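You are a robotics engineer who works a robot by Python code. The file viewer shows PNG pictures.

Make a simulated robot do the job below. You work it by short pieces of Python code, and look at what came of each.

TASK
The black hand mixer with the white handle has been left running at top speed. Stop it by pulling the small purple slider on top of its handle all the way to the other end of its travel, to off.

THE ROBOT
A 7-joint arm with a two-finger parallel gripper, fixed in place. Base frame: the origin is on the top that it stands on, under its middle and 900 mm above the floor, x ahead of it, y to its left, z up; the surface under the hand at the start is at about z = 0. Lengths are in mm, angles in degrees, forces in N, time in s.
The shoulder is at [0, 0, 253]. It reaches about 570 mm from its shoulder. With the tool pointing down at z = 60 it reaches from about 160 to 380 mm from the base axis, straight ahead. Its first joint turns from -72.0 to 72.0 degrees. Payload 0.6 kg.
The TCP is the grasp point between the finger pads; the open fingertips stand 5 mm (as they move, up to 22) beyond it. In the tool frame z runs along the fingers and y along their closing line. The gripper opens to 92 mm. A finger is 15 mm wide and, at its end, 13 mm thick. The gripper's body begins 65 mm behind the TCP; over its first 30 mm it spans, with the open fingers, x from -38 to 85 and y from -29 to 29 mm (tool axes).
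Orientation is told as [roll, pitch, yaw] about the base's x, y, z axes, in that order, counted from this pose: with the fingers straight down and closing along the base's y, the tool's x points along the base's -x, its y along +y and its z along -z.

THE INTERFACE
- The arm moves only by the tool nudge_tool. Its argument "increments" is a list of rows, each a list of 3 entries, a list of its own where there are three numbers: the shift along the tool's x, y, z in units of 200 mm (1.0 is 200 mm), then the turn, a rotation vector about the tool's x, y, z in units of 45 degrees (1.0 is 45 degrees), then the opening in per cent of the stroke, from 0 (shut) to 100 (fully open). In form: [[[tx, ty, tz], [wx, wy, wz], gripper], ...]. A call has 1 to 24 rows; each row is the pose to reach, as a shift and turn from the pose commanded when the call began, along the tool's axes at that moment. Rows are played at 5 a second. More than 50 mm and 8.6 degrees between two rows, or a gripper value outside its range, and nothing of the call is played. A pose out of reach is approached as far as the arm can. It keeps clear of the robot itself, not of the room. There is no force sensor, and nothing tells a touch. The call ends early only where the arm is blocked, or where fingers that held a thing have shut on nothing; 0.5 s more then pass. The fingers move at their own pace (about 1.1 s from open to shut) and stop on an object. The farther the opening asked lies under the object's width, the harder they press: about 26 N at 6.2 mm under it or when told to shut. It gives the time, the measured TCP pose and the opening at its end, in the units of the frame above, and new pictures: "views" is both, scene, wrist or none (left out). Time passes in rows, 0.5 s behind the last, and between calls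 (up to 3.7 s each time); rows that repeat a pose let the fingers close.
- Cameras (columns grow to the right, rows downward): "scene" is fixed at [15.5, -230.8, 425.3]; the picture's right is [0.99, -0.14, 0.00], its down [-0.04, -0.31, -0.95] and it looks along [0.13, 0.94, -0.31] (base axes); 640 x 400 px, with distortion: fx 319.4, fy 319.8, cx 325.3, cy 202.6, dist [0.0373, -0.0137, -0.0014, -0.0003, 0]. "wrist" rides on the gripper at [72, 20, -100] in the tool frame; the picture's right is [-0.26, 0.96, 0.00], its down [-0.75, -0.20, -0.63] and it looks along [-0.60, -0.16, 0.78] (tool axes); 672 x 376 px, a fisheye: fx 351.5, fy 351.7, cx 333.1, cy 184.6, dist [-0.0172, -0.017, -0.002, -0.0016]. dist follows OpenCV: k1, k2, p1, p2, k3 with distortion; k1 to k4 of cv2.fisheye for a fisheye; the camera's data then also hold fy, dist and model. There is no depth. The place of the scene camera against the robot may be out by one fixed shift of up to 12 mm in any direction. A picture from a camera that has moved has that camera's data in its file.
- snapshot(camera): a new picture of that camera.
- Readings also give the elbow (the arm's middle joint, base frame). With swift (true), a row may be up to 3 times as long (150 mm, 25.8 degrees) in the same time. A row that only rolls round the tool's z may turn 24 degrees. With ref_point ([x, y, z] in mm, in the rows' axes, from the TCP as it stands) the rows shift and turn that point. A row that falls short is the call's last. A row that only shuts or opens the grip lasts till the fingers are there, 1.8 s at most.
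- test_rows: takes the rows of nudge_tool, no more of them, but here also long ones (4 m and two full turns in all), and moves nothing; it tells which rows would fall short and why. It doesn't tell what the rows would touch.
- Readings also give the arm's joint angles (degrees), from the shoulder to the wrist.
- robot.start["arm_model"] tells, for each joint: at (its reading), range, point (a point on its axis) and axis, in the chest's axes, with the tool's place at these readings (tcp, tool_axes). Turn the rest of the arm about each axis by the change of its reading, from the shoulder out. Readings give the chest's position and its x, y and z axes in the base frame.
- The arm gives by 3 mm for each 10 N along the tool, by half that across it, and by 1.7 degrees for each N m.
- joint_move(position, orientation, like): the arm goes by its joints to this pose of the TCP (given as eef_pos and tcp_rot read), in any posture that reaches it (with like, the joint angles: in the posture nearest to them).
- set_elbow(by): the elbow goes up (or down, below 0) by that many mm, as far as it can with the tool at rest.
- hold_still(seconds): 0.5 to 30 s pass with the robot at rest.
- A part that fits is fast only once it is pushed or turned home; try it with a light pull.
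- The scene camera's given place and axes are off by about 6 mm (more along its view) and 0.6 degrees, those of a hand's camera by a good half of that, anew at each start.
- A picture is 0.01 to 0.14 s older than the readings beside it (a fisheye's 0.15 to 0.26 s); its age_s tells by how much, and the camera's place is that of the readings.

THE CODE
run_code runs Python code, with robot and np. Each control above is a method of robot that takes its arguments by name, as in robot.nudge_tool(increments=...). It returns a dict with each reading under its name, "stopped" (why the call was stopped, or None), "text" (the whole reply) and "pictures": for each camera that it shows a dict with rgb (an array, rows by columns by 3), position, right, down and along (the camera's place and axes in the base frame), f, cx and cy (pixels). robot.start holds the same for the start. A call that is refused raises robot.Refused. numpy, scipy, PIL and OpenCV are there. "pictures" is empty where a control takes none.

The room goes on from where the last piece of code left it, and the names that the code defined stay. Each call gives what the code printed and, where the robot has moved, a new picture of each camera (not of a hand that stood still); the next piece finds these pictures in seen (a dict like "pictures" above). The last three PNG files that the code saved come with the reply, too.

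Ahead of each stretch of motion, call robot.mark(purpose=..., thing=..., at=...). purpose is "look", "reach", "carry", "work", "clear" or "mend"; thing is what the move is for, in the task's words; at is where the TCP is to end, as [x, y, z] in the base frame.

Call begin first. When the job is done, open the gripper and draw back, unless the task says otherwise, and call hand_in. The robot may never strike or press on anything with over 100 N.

Request:
begin()

```text
The code runs in /workdir/runs/start0.
time: 0.0
eef_pos: [177.5, 161.1, 309.6]
tcp_rot: [0.0, 0.0, 0.0]
gripper_width: 92.1
joint angles: [-42.1, 10.6, 0.0, 68.6, 0.0, 100.7, 42.2]
elbow: [40.4, 38.7, 437.4]
chest position: [0.3, 0.4, 253.0]
chest axes: [[1.0, -0.0002, 0.0], [0.0002, 1.0, 0.0], [0.0, 0.0, 1.0]]
at 0 s; pictures: scene, wrist
```

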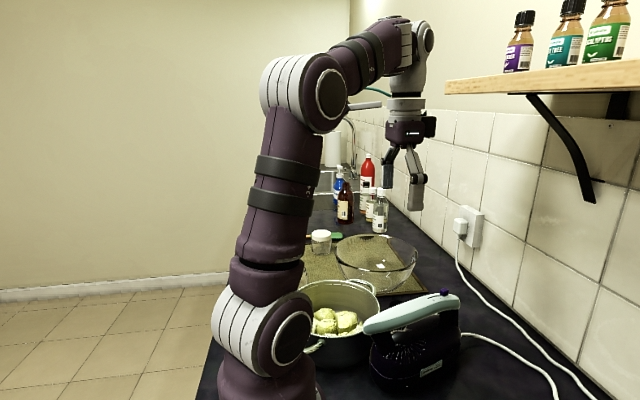

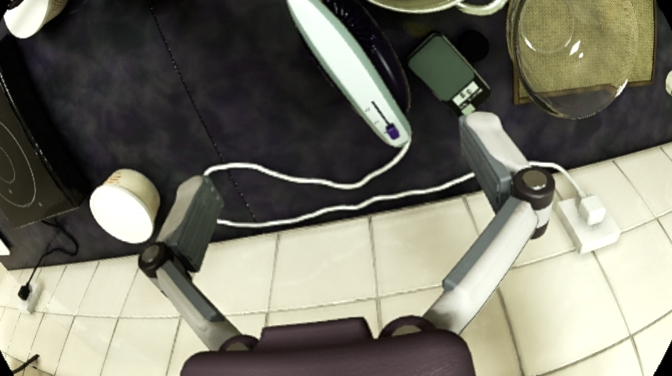

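```python
import cv2, numpy as np
from PIL import Image
s=robot.start
print(s.keys())
print(s['arm_model'])
for k,p in s['pictures'].items():
    print(k,{a:b for a,b in p.items() if a!='rgb'})
def crop(p,x0,y0,x1,y1,sc,name):
    im=p['rgb'][y0:y1,x0:x1]
    im=cv2.resize(im,None,fx=sc,fy=sc,interpolation=cv2.INTER_CUBIC)
    Image.fromarray(im).save(name)
crop(s['pictures']['scene'],350,260,490,400,7,'a.png')
crop(s['pictures']['wrist'],330,70,430,160,10,'b.png')
crop(s['pictures']['scene'],0,0,640,400,2,'c.png')
```

```text
dict_keys(['stopped', 'text', 'time', 'eef_pos', 'tcp_rot', 'gripper_width', 'joint angles', 'elbow', 'chest position', 'chest axes', 'pictures', 'arm_model'])
{'at': [-42.15, 10.63, 0.01, 68.63, -0.01, 100.73, 42.18], 'range': [[-69.0, 69.0], [-84.0, 118.0], [-147.0, 147.0], [2.0, 147.0], [-84.0, 84.0], [-115.0, 115.0], [-172.0, 172.0]], 'point': [[0.0, 0.0, -103.0], [0.0, 0.0, 0.0], [7.8, 7.1, 56.0], [42.5, 38.4, 182.6], [143.4, 129.9, 231.4], [177.7, 160.9, 240.2], [177.7, 160.9, 182.2]], 'axis': [[0.0, 0.0, -1.0], [-0.6711, 0.7414, 0.0], [0.1368, 0.1238, 0.9828], [-0.6712, 0.7413, 0.0], [0.1381, 0.1251, -0.9825], [-0.6714, 0.7411, 0.0], [0.0001, 0.0001, -1.0]], 'slides': [False, False, False, False, False, False, False], 'tcp': [177.7, 160.9, 56.2], 'tool_axes': [[-1.0, 0.0001, -0.0001], [0.0001, 1.0, 0.0001], [0.0001, 0.0001, -1.0]]}
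scene {'position': array([  15.5, -230.8,  425.3]), 'right': array([ 0.9899, -0.1417,  0.    ]), 'down': array([-0.044 , -0.3074, -0.9506]), 'along': array([ 0.1347,  0.941 , -0.3106]), 'f': 319.4, 'cx': 325.3, 'cy': 202.6, 'fy': 319.8, 'dist': array([ 0.0373, -0.0137, -0.0014, -0.0003,  0.    ]), 'model': 'radial', 'age_s': 0.039}
wrist {'position': array([105.4, 179.4, 409.3]), 'right': array([ 2.627e-01,  9.649e-01, -6.000e-04]), 'down': array([ 0.7541, -0.2049,  0.624 ]), 'along': array([ 0.6019, -0.1644, -0.7815]), 'f': 351.5, 'cx': 333.1, 'cy': 184.6, 'fy': 351.7, 'dist': array([-0.0172, -0.017 , -0.002 , -0.0016]), 'model': 'fisheye', 'age_s': 0.184}
at 0 s; pictures: a.png, b.png, c.png
```

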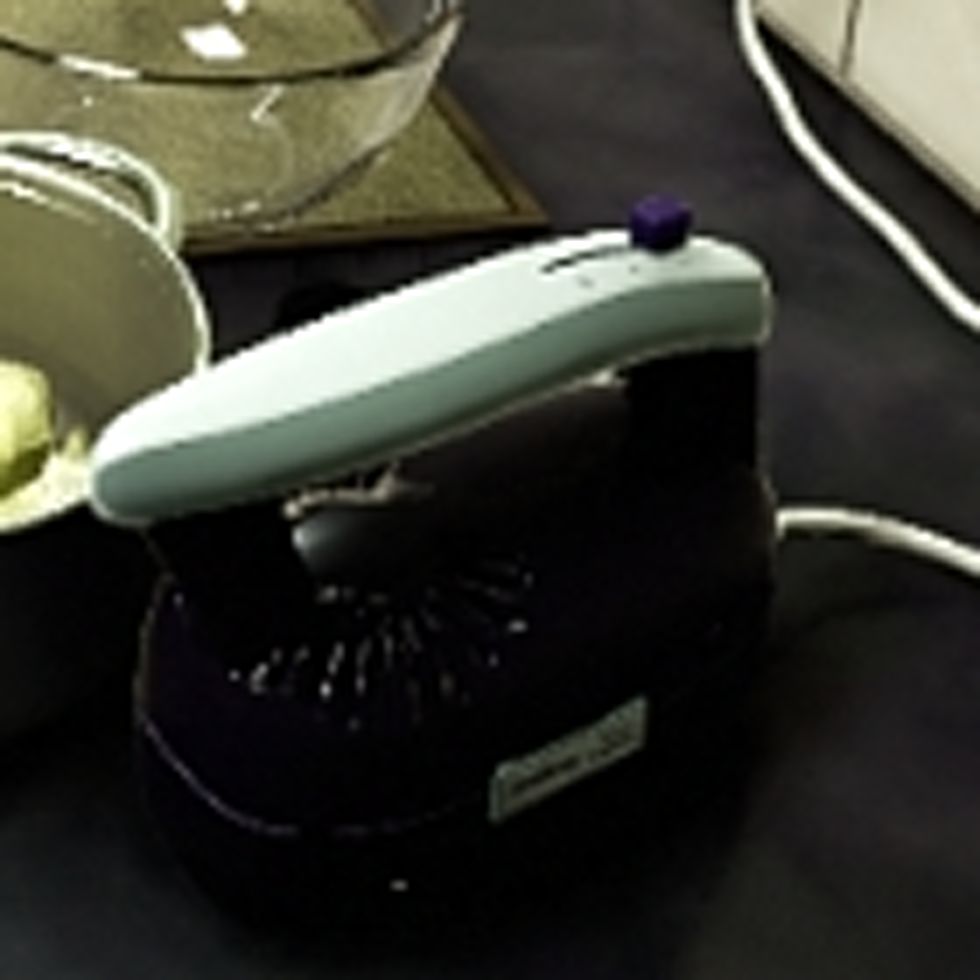

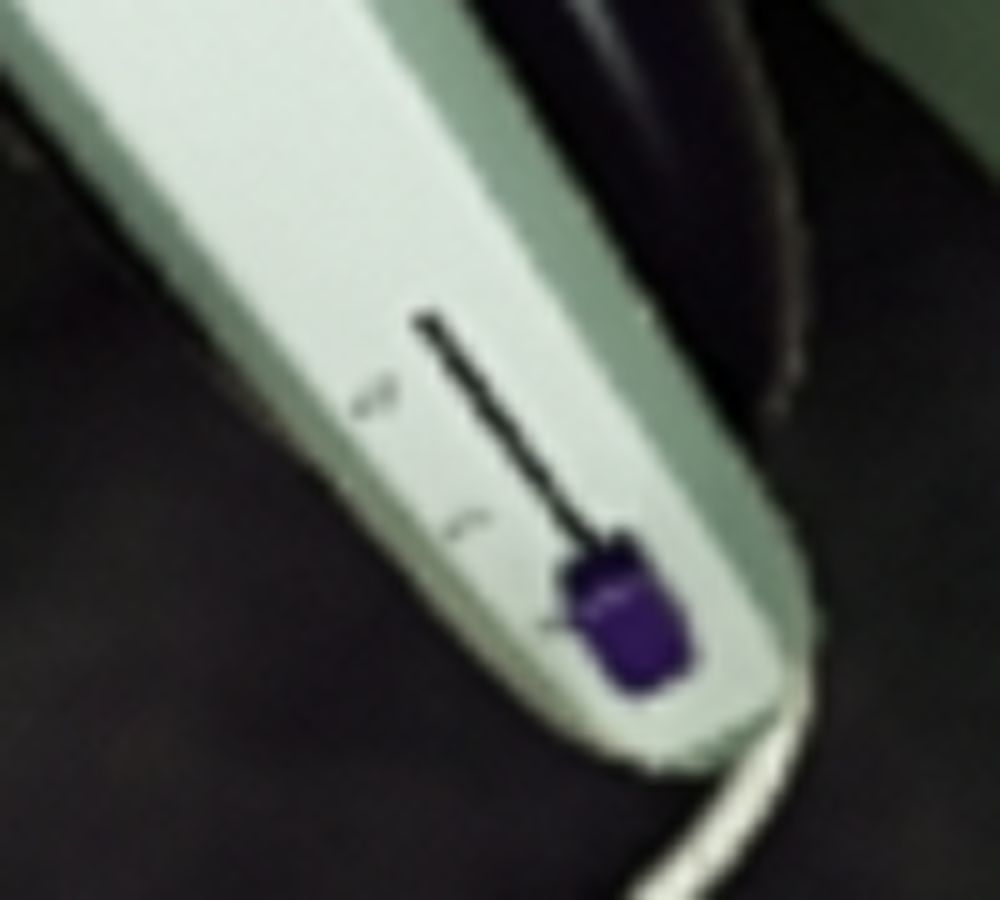

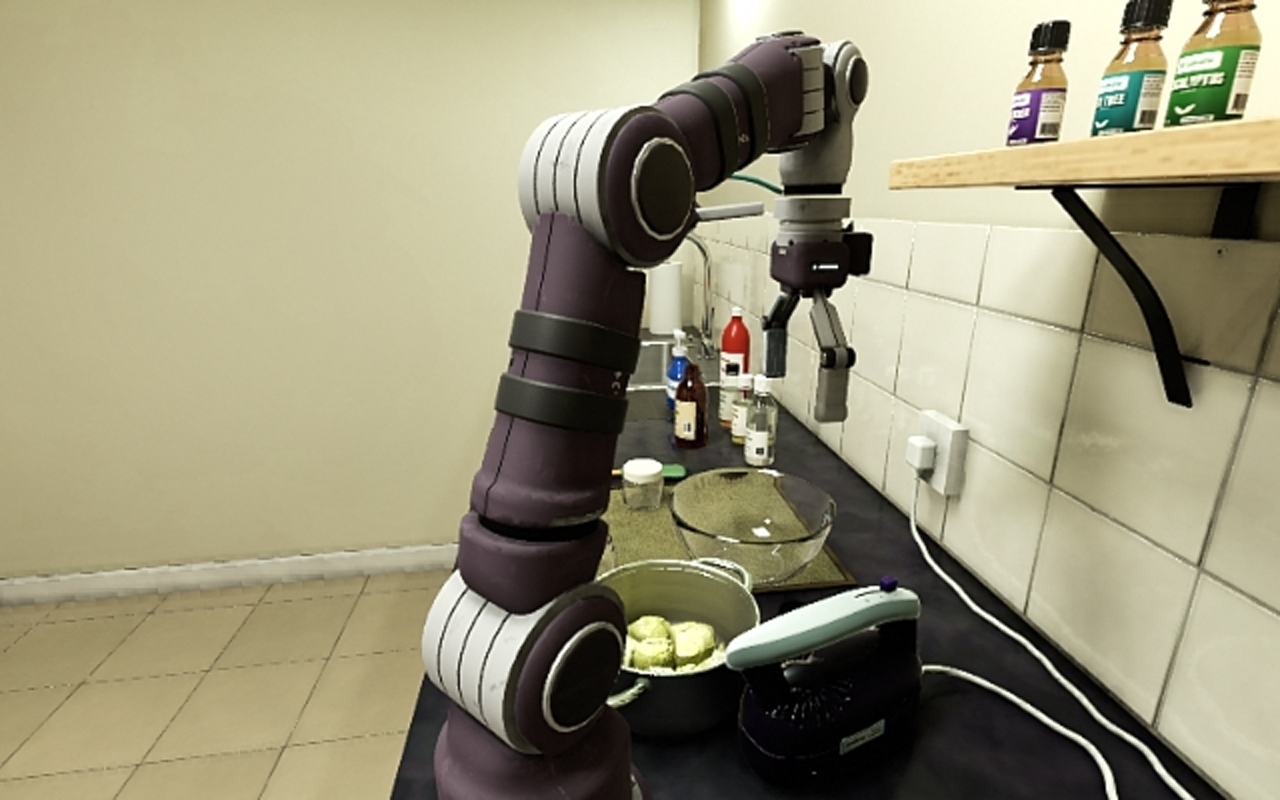

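```python
def K(p): return np.array([[p['f'],0,p['cx']],[0,p['fy'],p['cy']],[0,0,1.]])
def Rc(p): return np.array([p['right'],p['down'],p['along']]).T
def ray(p,u,v):
    pt=np.array([[[u,v]]],float)
    if p['model']=='fisheye': n=cv2.fisheye.undistortPoints(pt,K(p),np.array(p['dist'],float))[0,0]
    else: n=cv2.undistortPoints(pt,K(p),np.array(p['dist'],float))[0,0]
    d=Rc(p)@np.array([n[0],n[1],1]); return np.array(p['position'],float),d/np.linalg.norm(d)
def proj(p,X):
    X=np.atleast_2d(X).astype(float); c=(X-p['position'])@Rc(p)
    if p['model']=='fisheye': return cv2.fisheye.projectPoints(c[None],np.zeros(3),np.zeros(3),K(p),np.array(p['dist'],float))[0][0]
    return cv2.projectPoints(c,np.zeros(3),np.zeros(3),K(p),np.array(p['dist'],float))[0][:,0]
def tri(rs):
    A=np.zeros((3,3));b=np.zeros(3)
    for o,d in rs:
        M=np.eye(3)-np.outer(d,d);A+=M;b+=M@o
    X=np.linalg.solve(A,b)
    return X,[np.linalg.norm(np.cross(X-o,d)) for o,d in rs]
def atz(r,z): o,d=r; return o+d*(z-o[2])/d[2]
np.set_printoptions(precision=2,suppress=True)
S0=s['pictures']['scene'];W0=s['pictures']['wrist']
def sc(x,y): return ray(S0,350+(x+.5)/7-.5,260+(y+.5)/7-.5)
def wc(x,y): return ray(W0,330+(x+.5)/10-.5,70+(y+.5)/10-.5)
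print('knob top',tri([sc(661,209),wc(637,637)]))
print('slot end',tri([sc(543,270),wc(422,315)]))
print('0',tri([sc(586,282),wc(378,398)]))
print('1',tri([sc(634,270),wc(467,523)]))
print('front',tri([sc(750,262),wc(730,725)]))
for z in (130,140,150,160):
    print(z,atz(wc(637,637),z),atz(wc(422,315),z),atz(wc(595,548),z),atz(sc(110,445),z), atz(ray(W0,303,0),z))
# wall, shelf
for uv in [(215,240),(370,215),(600,165)]: print(atz(ray(W0,*uv),0))
for uv in [(385,198),(500,297),(600,390)]: print(atz(ray(S0,*uv),0))
print(proj(S0,[[177.5,161.1-46-6,304.6],[177.5,161.1+46+6,304.6]]))
print(proj(W0,[[177.5,161.1-46,304.6],[177.5,161.1+46,304.6]]))
crop(W0,0,0,672,376,2,'c.png')
```

```text
knob top (array([273.61, 190.69, 129.55]), [np.float64(2.7106997264862067), np.float64(2.7106997264861423)])
slot end (array([239.27, 178.06, 124.6 ]), [np.float64(2.5008650329566118), np.float64(2.500865032956602)])
0 (array([246.56, 172.43, 124.66]), [np.float64(2.334638238490135), np.float64(2.3346382384900006)])
1 (array([261.32, 177.7 , 123.15]), [np.float64(2.9210085215148585), np.float64(2.921008521514871)])
front (array([302.  , 199.04, 106.35]), [np.float64(1.3871908405545528), np.float64(1.3871908405545743)])
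130 [276.48 190.32 130.  ] [239.41 177.67 130.  ] [266.22 188.18 130.  ] [122.38 126.58 130.  ] [138.4  146.12 130.  ]
140 [270.35 189.93 140.  ] [234.62 177.73 140.  ] [260.46 187.87 140.  ] [118.76 114.48 140.  ] [137.22 147.31 140.  ]
150 [264.23 189.54 150.  ] [229.82 177.79 150.  ] [254.71 187.55 150.  ] [115.14 102.38 150.  ] [136.04 148.51 150.  ]
160 [258.1  189.15 160.  ] [225.02 177.86 160.  ] [248.95 187.24 160.  ] [111.52  90.27 160.  ] [134.86 149.7  160.  ]
[ 488.19 -146.21    0.  ]
[496.69 134.22  -0.  ]
[503.56 571.48   0.  ]
[ 473.95 1085.16    0.  ]
[490.54 328.72   0.  ]
[483.37  89.25   0.  ]
[[420.09 205.2 ]
 [390.67 183.21]]
[[225.41 190.14]
 [459.36 138.64]]
at 0 s; pictures: c.png
```

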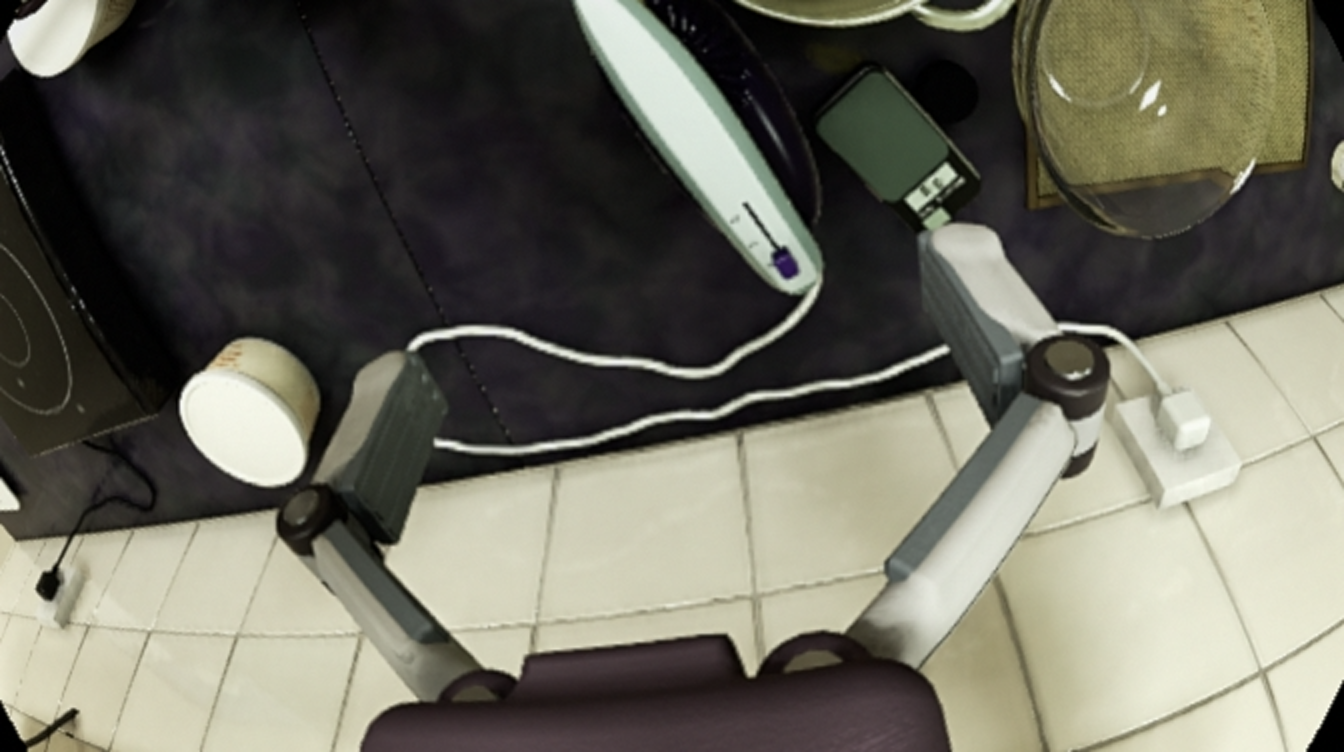

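```python
def atax(r,ax,val): o,d=r; return o+d*(val-o[ax])/d[ax]
crop(S0,430,50,640,220,5,'a.png')
crop(S0,330,0,460,220,5,'b.png')
pb=atax(ray(S0,591,202),0,487);print('strut foot',pb)
print('leg',atax(ray(S0,617,118),0,493))
print('arm front',atax(ray(S0,508,94),1,pb[1]), atax(ray(S0,530,95),1,pb[1]))
for x in (240,260,280,300):
    print(x,[atax(ray(S0,*uv),0,x) for uv in [(445,94),(445,81),(639,89),(639,59)]])
# arm top
print([atax(ray(S0,*uv),1,150) for uv in [(425,21),(434,35),(436,125),(350,107)]])
```

```text
strut foot [487.   181.69 270.54]
leg [493.   183.16 394.86]
arm front [318.46 181.69 428.36] [350.38 181.69 426.84]
240 [array([240.  , 199.7 , 429.18]), array([240.  , 203.86, 445.58]), array([240.  , -44.7 , 428.91]), array([240.  , -39.53, 446.54])]
260 [array([260.  , 238.05, 429.52]), array([260.  , 242.58, 447.39]), array([260.  , -28.13, 429.24]), array([260.  , -22.49, 448.44])]
280 [array([280.  , 276.41, 429.87]), array([280.  , 281.3 , 449.19]), array([280.  , -11.55, 429.56]), array([280.  ,  -5.45, 450.33])]
300 [array([300.  , 314.76, 430.21]), array([300.  , 320.02, 451.  ]), array([300.  ,   5.03, 429.88]), array([300.  ,  11.58, 452.22])]
[array([180.76, 150.  , 504.02]), array([192.82, 150.  , 490.62]), array([207.11, 150.  , 393.11]), array([ 99.02, 150.  , 414.96])]
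at 0 s; pictures: a.png, b.png
```

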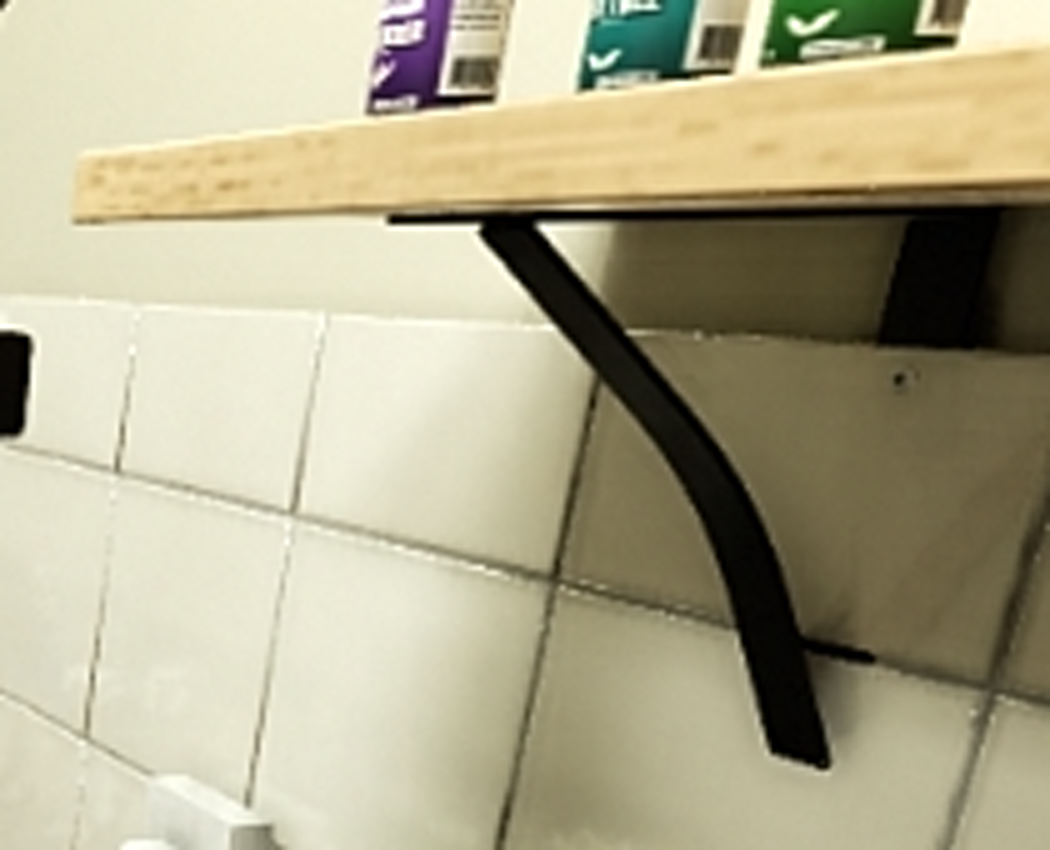

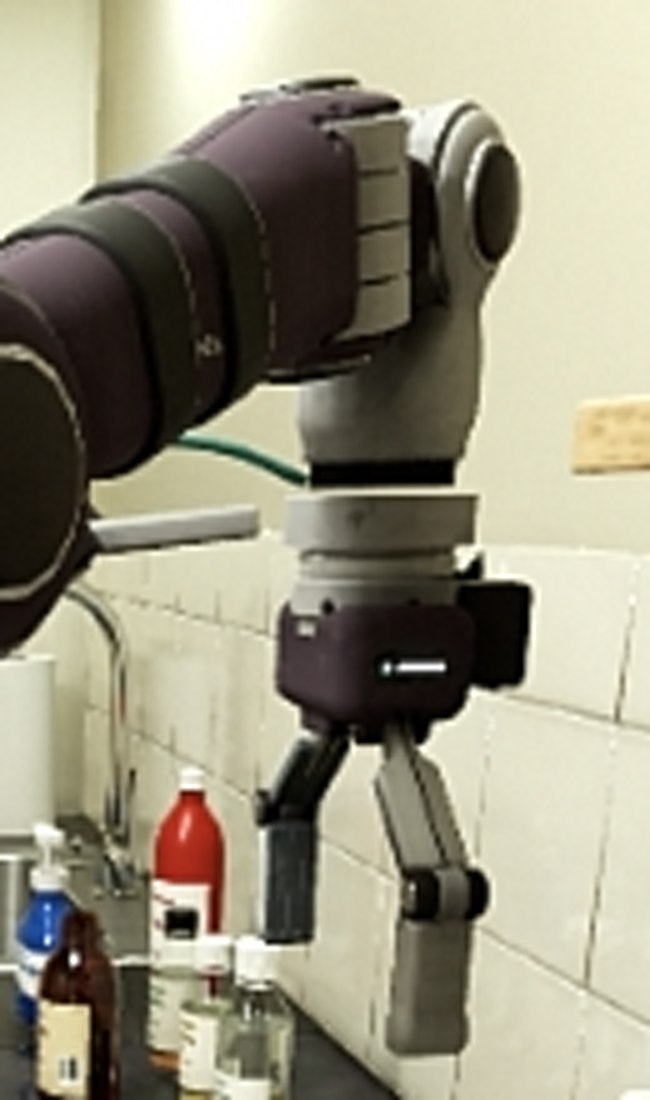

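```python
from scipy.spatial.transform import Rotation as Rot, Slerp
R0=np.diag([-1.,1,-1])
def Rt(rpy): return Rot.from_euler('xyz',rpy,degrees=True).as_matrix()@R0
cmd={'p':np.array(s['eef_pos'],float),'R':Rt([0,0,0]),'g':100.}
def mkrows(poses):
    rows=[]
    for p,R,g in poses:
        t=cmd['R'].T@(np.array(p)-cmd['p'])/200
        w=Rot.from_matrix(cmd['R'].T@R).as_rotvec(degrees=True)/45
        rows.append([t.tolist(),w.tolist(),float(g)])
    return rows
def play(poses,views='both'):
    r=robot.nudge_tool(increments=mkrows(poses),views=views)
    cmd['p'],cmd['R'],cmd['g']=np.array(poses[-1][0],float),poses[-1][1],poses[-1][2]
    print(r['text']); return r
P0=cmd['p'].copy();C=np.array([188,165,205.]);P1=np.array([266,187,180.])
N=12;poses=[]
for i in range(1,N+1):
    t=i/N; t=0.5*t+0.5*(3*t*t-2*t**3)
    poses.append(((1-t)**2*P0+2*t*(1-t)*C+t*t*P1,Rt([0,0,20*t]),100-68*min(1,i/9)))
tr=robot.test_rows(increments=mkrows(poses));print(tr['text'])
tr2=robot.test_rows(increments=mkrows([poses[-1],([276,190,143],Rt([0,0,20]),30),([243,178,146],Rt([0,0,20]),30)]));print(tr2['text'])
```

```text
every row is in reach
every row is in reach
at 0 s; pictures: scene, wrist
```

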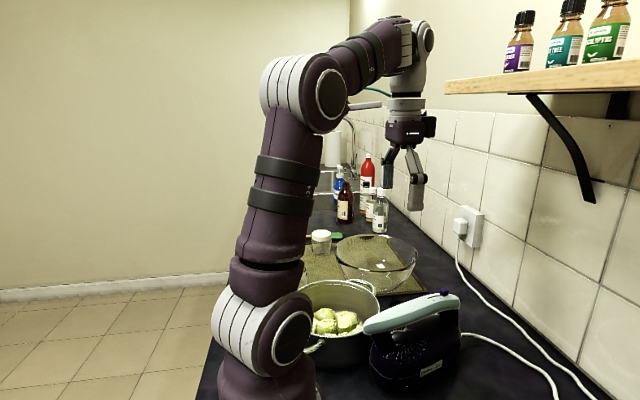

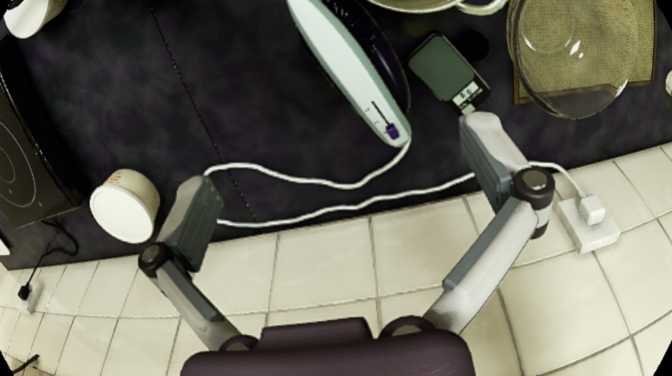

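```python
robot.mark(purpose="reach",thing="the small purple slider on the hand mixer's handle",at=P1.tolist())
r1=play(poses,views='none')
```

```text
time: 2.9
eef_pos: [265.3, 187.0, 178.6]
tcp_rot: [0.1, 0.0, 20.1]
gripper_width: 29.6
joint angles: [-35.7, 38.3, -3.9, 66.2, -10.1, 75.4, 22.3]
elbow: [108.4, 75.0, 389.2]
joints allow a turn about the tool's z of: [230.0, -270.0]
chest position: [0.3, 0.4, 253.0]
chest axes: [[1.0, 0.0, 0.0], [0.0, 1.0, 0.0], [0.0, 0.0, 1.0]]
at 3 s; pictures: scene, wrist
```

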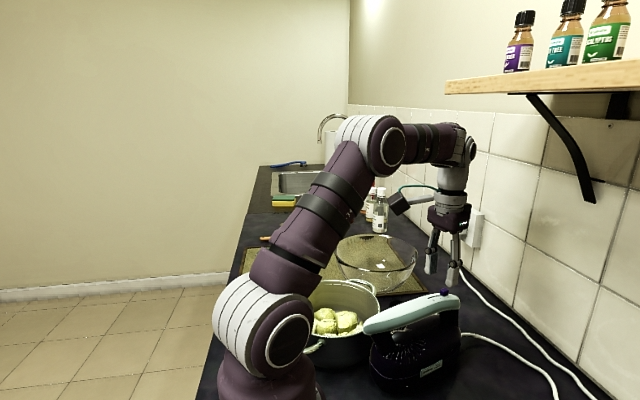

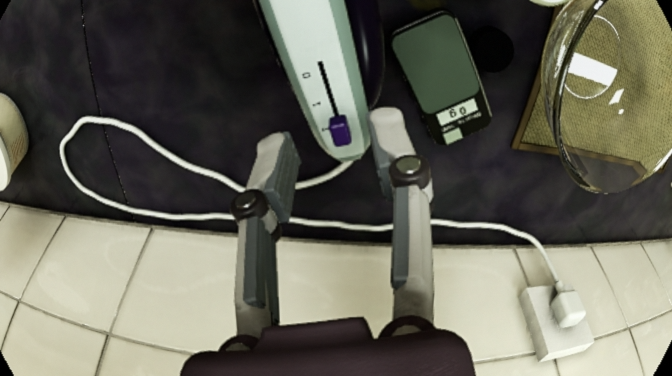

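```python
S1=seen['scene'];W1=seen['wrist']
print({a:b for a,b in W1.items() if a!='rgb'})
def avg(cam,n=6):
    ps=[robot.snapshot(camera=cam) for _ in range(n)]
    p=dict(ps[-1]['pictures'][cam]); p['rgb']=np.mean([q['pictures'][cam]['rgb'] for q in ps],0).astype(np.uint8); return p,ps[-1]
W1a,rr=avg('wrist',3);print(rr['text']);print({a:b for a,b in W1a.items() if a!='rgb'})
crop(W1,240,40,440,200,6,'a.png')
crop(S1,405,235,485,320,12,'b.png')
crop(W1,290,50,380,170,9,'c.png')
```

```text
{'position': array([191.2, 178.6, 279.3]), 'right': array([-0.09,  1.  ,  0.  ]), 'down': array([0.78, 0.07, 0.62]), 'along': array([ 0.62,  0.06, -0.78]), 'f': 351.5, 'cx': 333.1, 'cy': 184.6, 'fy': 351.7, 'dist': array([-0.02, -0.02, -0.  , -0.  ]), 'model': 'fisheye', 'age_s': 0.195}
taken
{'position': array([191.2, 178.6, 279.3]), 'right': array([-0.09,  1.  ,  0.  ]), 'down': array([0.78, 0.07, 0.62]), 'along': array([ 0.62,  0.06, -0.78]), 'f': 351.5, 'cx': 333.1, 'cy': 184.6, 'fy': 351.7, 'dist': array([-0.02, -0.02, -0.  , -0.  ]), 'model': 'fisheye', 'age_s': 0.195}
at 3 s; pictures: a.png, b.png, c.png
```

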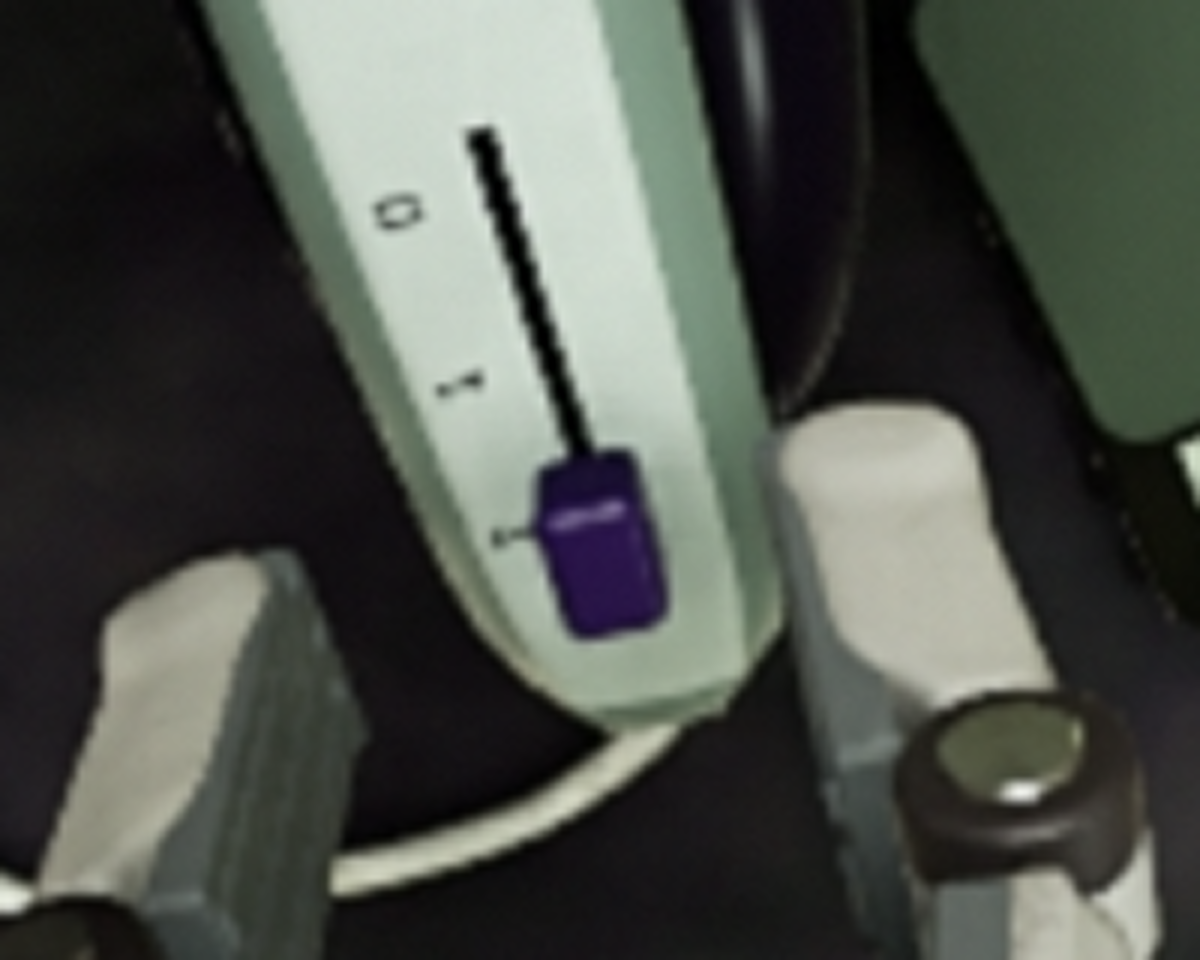

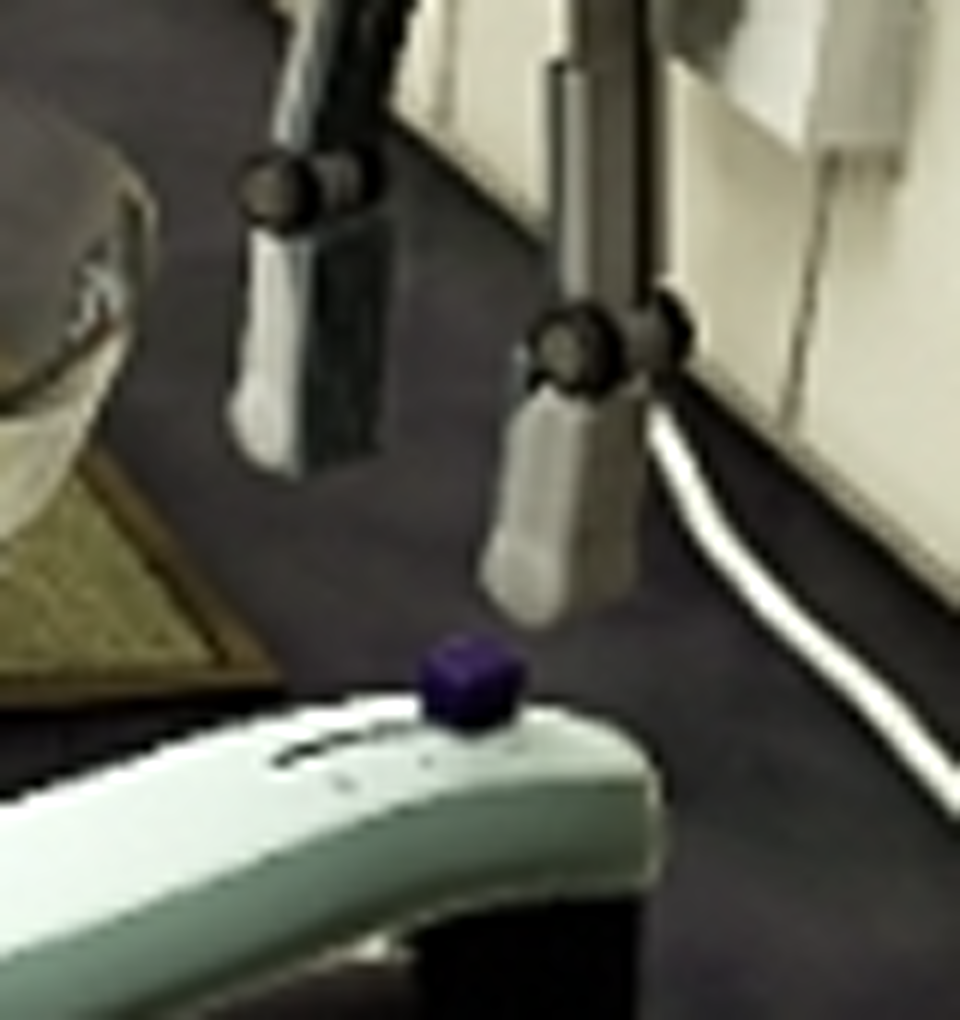

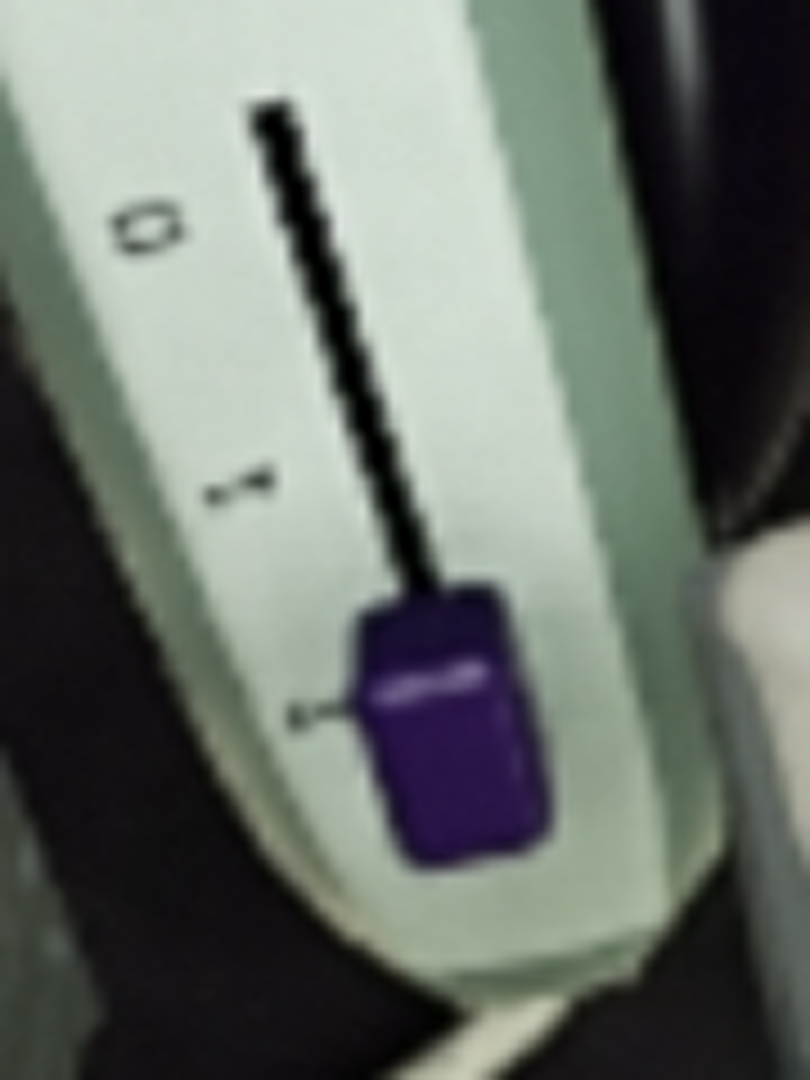

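```python
from scipy.optimize import least_squares
def px(x0,y0,k): return lambda x,y:(x0+(x+.5)/k-.5,y0+(y+.5)/k-.5)
w1=px(240,40,6);s1=px(405,235,12);w0=px(330,70,10);s0=px(330,0,5);w0f=px(0,0,2)
print(robot.snapshot(camera='scene').keys())
T0=(np.array(s['eef_pos']),Rt(s['tcp_rot']))
T1=(np.array(r1['eef_pos']),Rt(r1['tcp_rot']))
cam_t=T0[1].T@(W0['position']-T0[0]); camR=T0[1].T@Rc(W0)
print('cam in tool',cam_t, T1[1].T@(W1['position']-T1[0]))
def toolfrom(W):
    R=Rc(W)@camR.T; U,_,V=np.linalg.svd(R);R=U@V
    return W['position']-R@cam_t,R
T1=toolfrom(W1);print(T1[0],Rot.from_matrix(T1[1]@R0).as_euler('xyz',degrees=True))
for n,a,b in [('knob',w0(637,637),w1(602,570)),('slot',w0(422,315),w1(480,128)),('0',w0(376,398),w1(399,211)),('1',w0(467,523),w1(461,385)),('kb',w0(592,545),w1(585,454))]:
    print(n,tri([ray(W0,*a),ray(W1,*b)]))
crop(W1,215,90,445,240,5,'a.png')
crop(W0,120,100,570,290,3,'b.png')
crop(S0,370,135,440,220,12,'c.png')
```

```text
dict_keys(['stopped', 'text', 'taken', 'pictures'])
cam in tool [ 72.1  18.3 -99.7] [  72.47   17.75 -100.67]
[265.11 186.52 179.56] [ 0.17 -0.01 20.13]
knob (array([295.36, 191.76,  99.88]), [np.float64(0.4466607524760063), np.float64(0.44666075247592507)])
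slot (array([244.74, 177.38, 118.92]), [np.float64(0.22062656661829386), np.float64(0.22062656661836347)])
0 (array([252.99, 171.36, 117.07]), [np.float64(0.28496675768686597), np.float64(0.28496675768682345)])
1 (array([271.76, 177.1 , 110.32]), [np.float64(0.03712713177665393), np.float64(0.0371271317766368)])
kb (array([281.55, 188.91, 102.78]), [np.float64(0.11673088540395886), np.float64(0.11673088540393041)])
at 3 s; pictures: a.png, b.png, c.png
```

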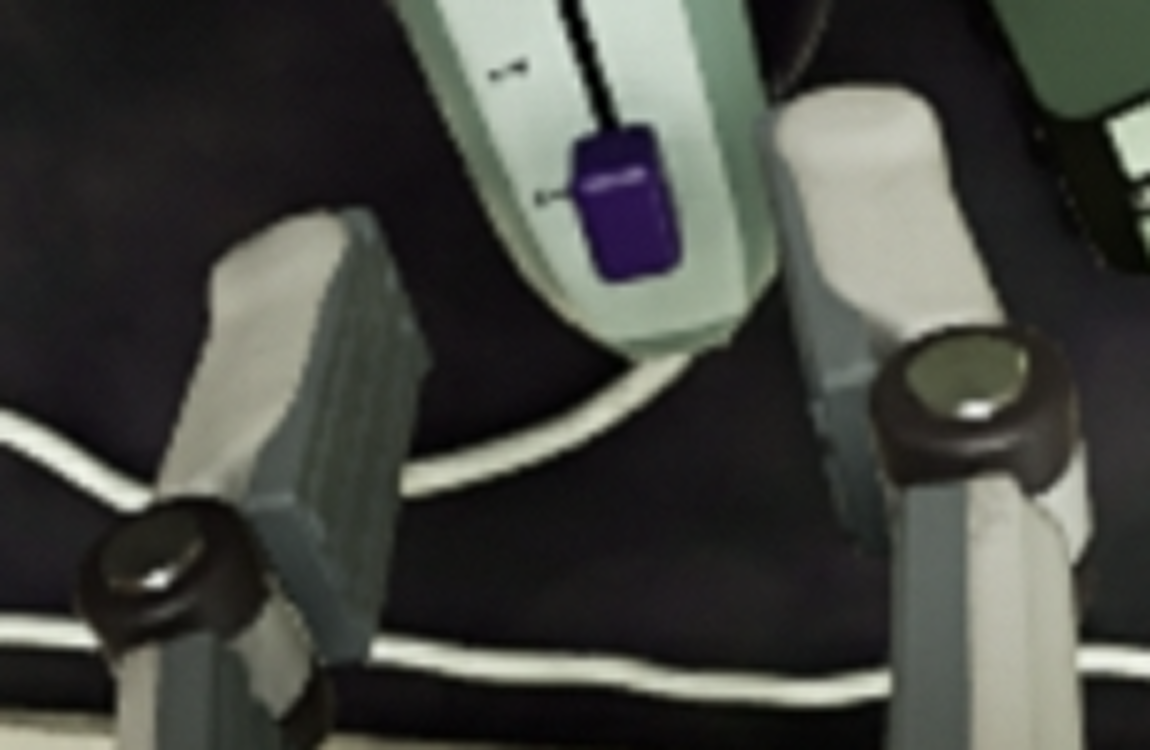

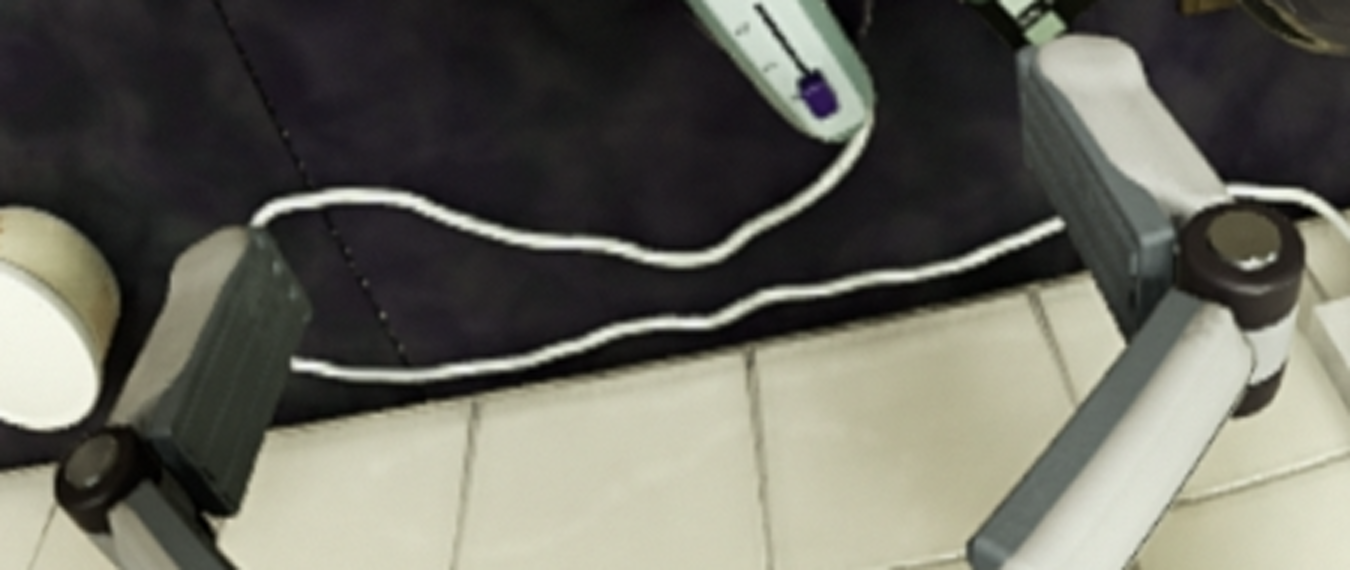

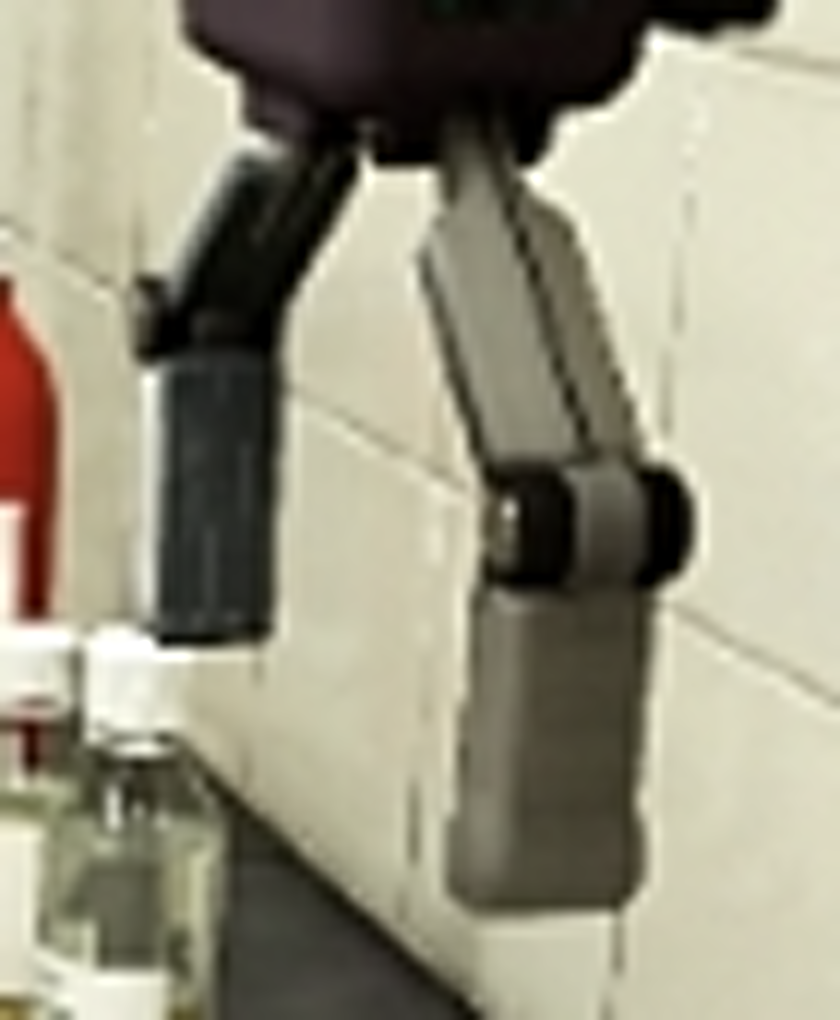

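```python
w1b=px(215,90,5);w0b=px(120,100,3);s0b=px(370,135,12)
T1m=(np.array([265.2,186.8,179.1]),Rt([0.13,0,20.1]))
tools=[T0,T1m];gaps=[92.1,29.6]
# (camera, pose idx, feature, uv, sigma)
obs=[('w',0,'knob',w0(637,637),.7),('w',0,'slot',w0(422,315),.5),('w',0,'m0',w0(376,398),.5),('w',0,'m1',w0(467,523),.5),('w',0,'kb',w0(592,545),.8),
('w',1,'knob',w1(602,570),.7),('w',1,'slot',w1(480,128),.5),('w',1,'m0',w1(399,211),.5),('w',1,'m1',w1(461,385),.5),('w',1,'kb',w1(585,454),.7),
('s',1,'knob',s1(472,660),.5),('s',1,'slot',s1(272,766),.5),('s',1,'m0',s1(343,783),.5),('s',1,'m1',s1(427,762),.7),('s',1,'kb',s1(440,722),1.0),
('w',1,'tn+',w1(762,430),1.5),('w',1,'tn-',w1(295,546),1.5),('w',1,'tf-',w1(368,735),1.5),('w',1,'cap+',w1b(967,374),.7),('w',1,'cap-',w1b(152,552),.7),
('w',0,'tn+',w0b(1018,52),1.5),('w',0,'tn-',w0b(266,222),1.5),('w',0,'tf-',w0b(312,312),1.5),('w',0,'cap+',w0b(1245,239),.7),('w',0,'cap-',w0b(92,462),.7),
('s',1,'tn+',s1(300,478),.7),('s',1,'tf+',s1(380,455),.7),('s',1,'cap+',s1(270,192),.5),('s',1,'cap-',s1(563,348),.5),
('s',0,'tn+',s0b(157,645),.7),('s',0,'tf+',s0b(272,640),.7),('s',0,'cap+',s0b(142,318),.7),('s',0,'cap-',s0b(500,525),.6)]
names=['knob','slot','m0','m1','kb']
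init={'knob':[274,190,130],'slot':[239,178,124],'m0':[246,172,124],'m1':[261,177,123],'kb':[268,188,122]}
def cams(x,i):
    S=dict(S0);R=Rot.from_rotvec(x[3:6],degrees=True).as_matrix()@Rc(S0)
    S.update(position=S0['position']+x[0:3],right=R[:,0],down=R[:,1],along=R[:,2])
    p,Rr=toolp(x,i)
    W=dict(W0);R=Rr@Rot.from_rotvec(x[9:12],degrees=True).as_matrix()@camR
    W.update(position=p+Rr@(cam_t+x[6:9]),right=R[:,0],down=R[:,1],along=R[:,2])
    return S,W
def toolp(x,i):
    o=16+3*len(names)+4*i
    return tools[i][0]+x[o:o+3],tools[i][1]
def feat(x,i,f):
    if f in names:
        o=16+3*names.index(f);return x[o:o+3]
    hw,xc,yc,L=x[12:16];zt=x[16+3*len(names)+4*i+3];sg=1 if f[-1]=='+' else -1;g=gaps[i]/2
    q={'tn':[hw,sg*g,zt],'tf':[-hw,sg*g,zt],'cap':[xc,sg*(g+yc),zt-L]}[f[:-1]]
    p,R=toolp(x,i);return p+R@np.array(q)
def res(x):
    r=[]
    for c,i,f,uv,sg in obs:
        S,W=cams(x,i);r+=list((proj(S if c=='s' else W,feat(x,i,f))[0]-uv)/sg)
    r+=list(x[0:3]/7)+list(x[3:6]/.5)+list(x[6:9]/2.5)+list(x[9:12]/.35)+[(x[12]-7.5)/.7]
    for i in range(len(tools)):
        o=16+3*len(names)+4*i;r+=list(x[o:o+3]/.5)
        r+=[(x[o+3]-5)/1 if i==0 else (x[o+3]-21.5)/2]
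    return np.array(r)
def fit():
    x0=np.r_[np.zeros(12),7.5,12,7,35,np.ravel([init[n] for n in names]),np.ravel([[0,0,0,5 if i==0 else 21] for i in range(len(tools))])]
    so=least_squares(res,x0);x=so.x;sd=np.sqrt(np.diag(np.linalg.inv(so.jac.T@so.jac)))
    print('cost',2*so.cost,len(so.fun)-len(x));print('scene',x[:6],'wrist',x[6:12],'finger',x[12:16]);print('tools',x[16+3*len(names):])
    for k,n in enumerate(names): print(n,x[16+3*k:19+3*k],sd[16+3*k:19+3*k])
    for k,o in enumerate(obs):
        if np.abs(so.fun[2*k:2*k+2]).max()>1.5: print(o[:3],so.fun[2*k:2*k+2])
    return x
X=fit()
```

```text
cost 21.966342304617083 48
scene [ 4.69 -4.17  5.05  0.25  0.13 -0.06] wrist [-3.32  0.43  3.31 -0.19 -0.25 -0.19] finger [ 7.59  8.84  9.91 38.95]
tools [ 0.03  0.24 -0.11  4.62 -0.06 -0.22  0.08 21.31]
knob [278.47 191.99 131.76] [0.96 0.65 1.64]
slot [244.45 179.71 126.4 ] [0.76 0.55 1.6 ]
m0 [251.37 174.14 126.83] [0.78 0.55 1.58]
m1 [266.47 179.66 125.18] [0.96 0.58 1.82]
kb [272.86 190.15 123.18] [1.27 0.66 2.33]
('w', 1, 'tn+') [-1.6   0.98]
at 3 s; pictures: none, as the robot has not moved
```

```python
Sf,Wf=cams(X,1)
u=np.array([np.cos(np.radians(20)),np.sin(np.radians(20)),0]);v=np.array([-u[1],u[0],0])
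k0=X[16:19].copy()
def uvz(P): d=P-k0; return np.array([d@u,d@v,P[2]])
def onplane(r,off=0): o,d=r; return o+d*((k0+off*v-o)@v)/(d@v)
c1=px(290,50,9)
for n,q in [('near-left',(356,695)),('near-right',(515,655)),('far-left',(405,872)),('far-right',(558,838))]:
    print(n,uvz(atz(ray(Wf,*c1(*q)),131)))
S1a,_=avg('scene',8)
im=S1a['rgb'][280:315,418:466].astype(float)/255
im=(im**0.6*255).astype(np.uint8)
Image.fromarray(cv2.resize(im,None,fx=22,fy=22,interpolation=cv2.INTER_CUBIC)).save('a.png')
g=S1a['rgb'][...,1].astype(float)
for uu in range(427,441):
    col=g[293:301,uu]
    print(uu,col.astype(int))
for q in [(272,766),(300,752),(350,737),(400,727)]: print(uvz(onplane(ray(Sf,*s1(*q)))))
for q in [(470,731),(515,715),(525,670)]: print(uvz(onplane(ray(Sf,*s1(*q)),-4)))
print('2',tri([ray(Sf,*s1(515,748)),ray(Wf,*w1(520,535))]))
```

```text
near-left [ -4.94  -4.08 131.  ]
near-right [ -5.11   4.51 131.  ]
far-left [  6.37  -4.43 131.  ]
far-right [  6.4    4.08 131.  ]
427 [  0  79 243 249 251 190 251 242]
428 [ 15  94 255 251 193  85 250 241]
429 [ 36 152 255 255 103 158 249 238]
430 [ 46 235 254 248  47 241 243 235]
431 [ 44 255 253 193  80 252 240 236]
432 [ 42 255 255 128 167 247 221 219]
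433 [ 77 255 254  86 207 242 214 180]
434 [183 255 238  99 237 239 230 194]
435 [206 255 213 149 238 234 232 232]
436 [240 255 143 143 234 231 227 229]
437 [255 255 138 177 239 230 228 227]
438 [255 253 134 179 233 229 227 224]
439 [223 222 151 200 231 225 226 219]
440 [ 41  50 120 216 227 177 221 216]
[-37.    -0.   126.58]
[-32.01  -0.   127.14]
[-22.81  -0.   126.53]
[-13.34  -0.   125.09]
[ -4.35  -4.   124.  ]
[  4.26  -4.   123.81]
[  5.12  -4.   130.64]
2 (array([281.82, 185.52, 121.57]), [np.float64(0.04629459876924338), np.float64(0.046294598769256706)])
at 3 s; pictures: a.png
```

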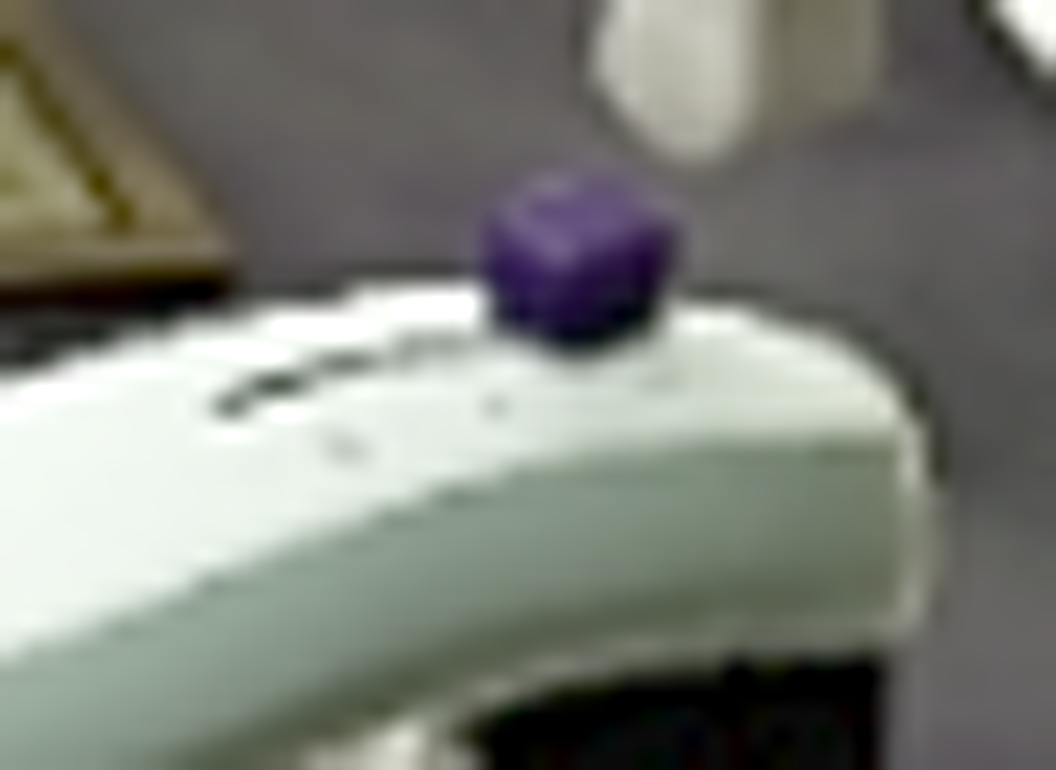

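```python
P0=cmd['p'].copy();P2=np.array([278.9,192.2,150.0]);C=np.array([278.9,192.2,170.])
robot.mark(purpose="reach",thing="the small purple slider on the hand mixer's handle",at=P2.tolist())
poses=[]
N=6
for i in range(1,N+1):
    t=i/N; t=np.sin(t*np.pi/2)*0.6+0.4*t
    poses.append(((1-t)**2*P0+2*t*(1-t)*C+t*t*P2,Rt([0,0,20]),20))
r2=play(poses,views='none')
```

```text
time: 4.7
eef_pos: [279.2, 191.5, 149.5]
tcp_rot: [0.1, 0.0, 20.1]
gripper_width: 18.6
joint angles: [-35.3, 45.3, -4.1, 62.6, -9.7, 71.9, 21.5]
elbow: [124.4, 85.7, 370.9]
joints allow a turn about the tool's z of: [230.0, -260.0]
chest position: [0.3, 0.4, 253.0]
chest axes: [[1.0, 0.0, 0.0], [0.0, 1.0, 0.0], [0.0, 0.0, 1.0]]
at 5 s; pictures: scene, wrist
```

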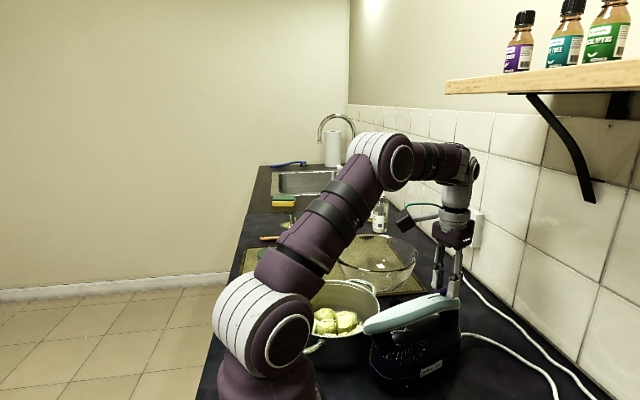

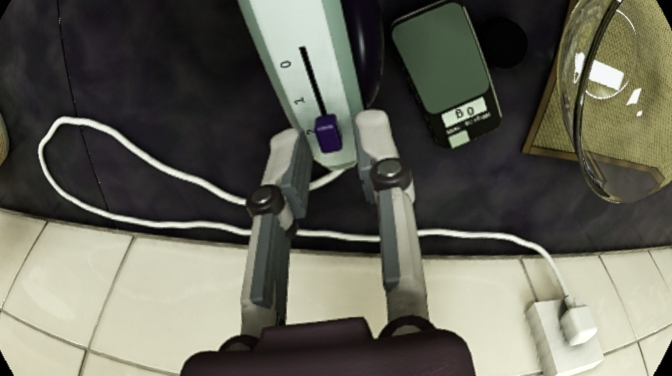

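```python
S2=seen['scene'];W2=seen['wrist']
crop(W2,240,30,440,220,6,'a.png')
S2a,_=avg('scene',5)
crop(S2a,410,250,480,320,14,'b.png')
print(toolfrom(W2)[0])
```

```text
[277.29 192.16 149.95]
at 5 s; pictures: a.png, b.png
```

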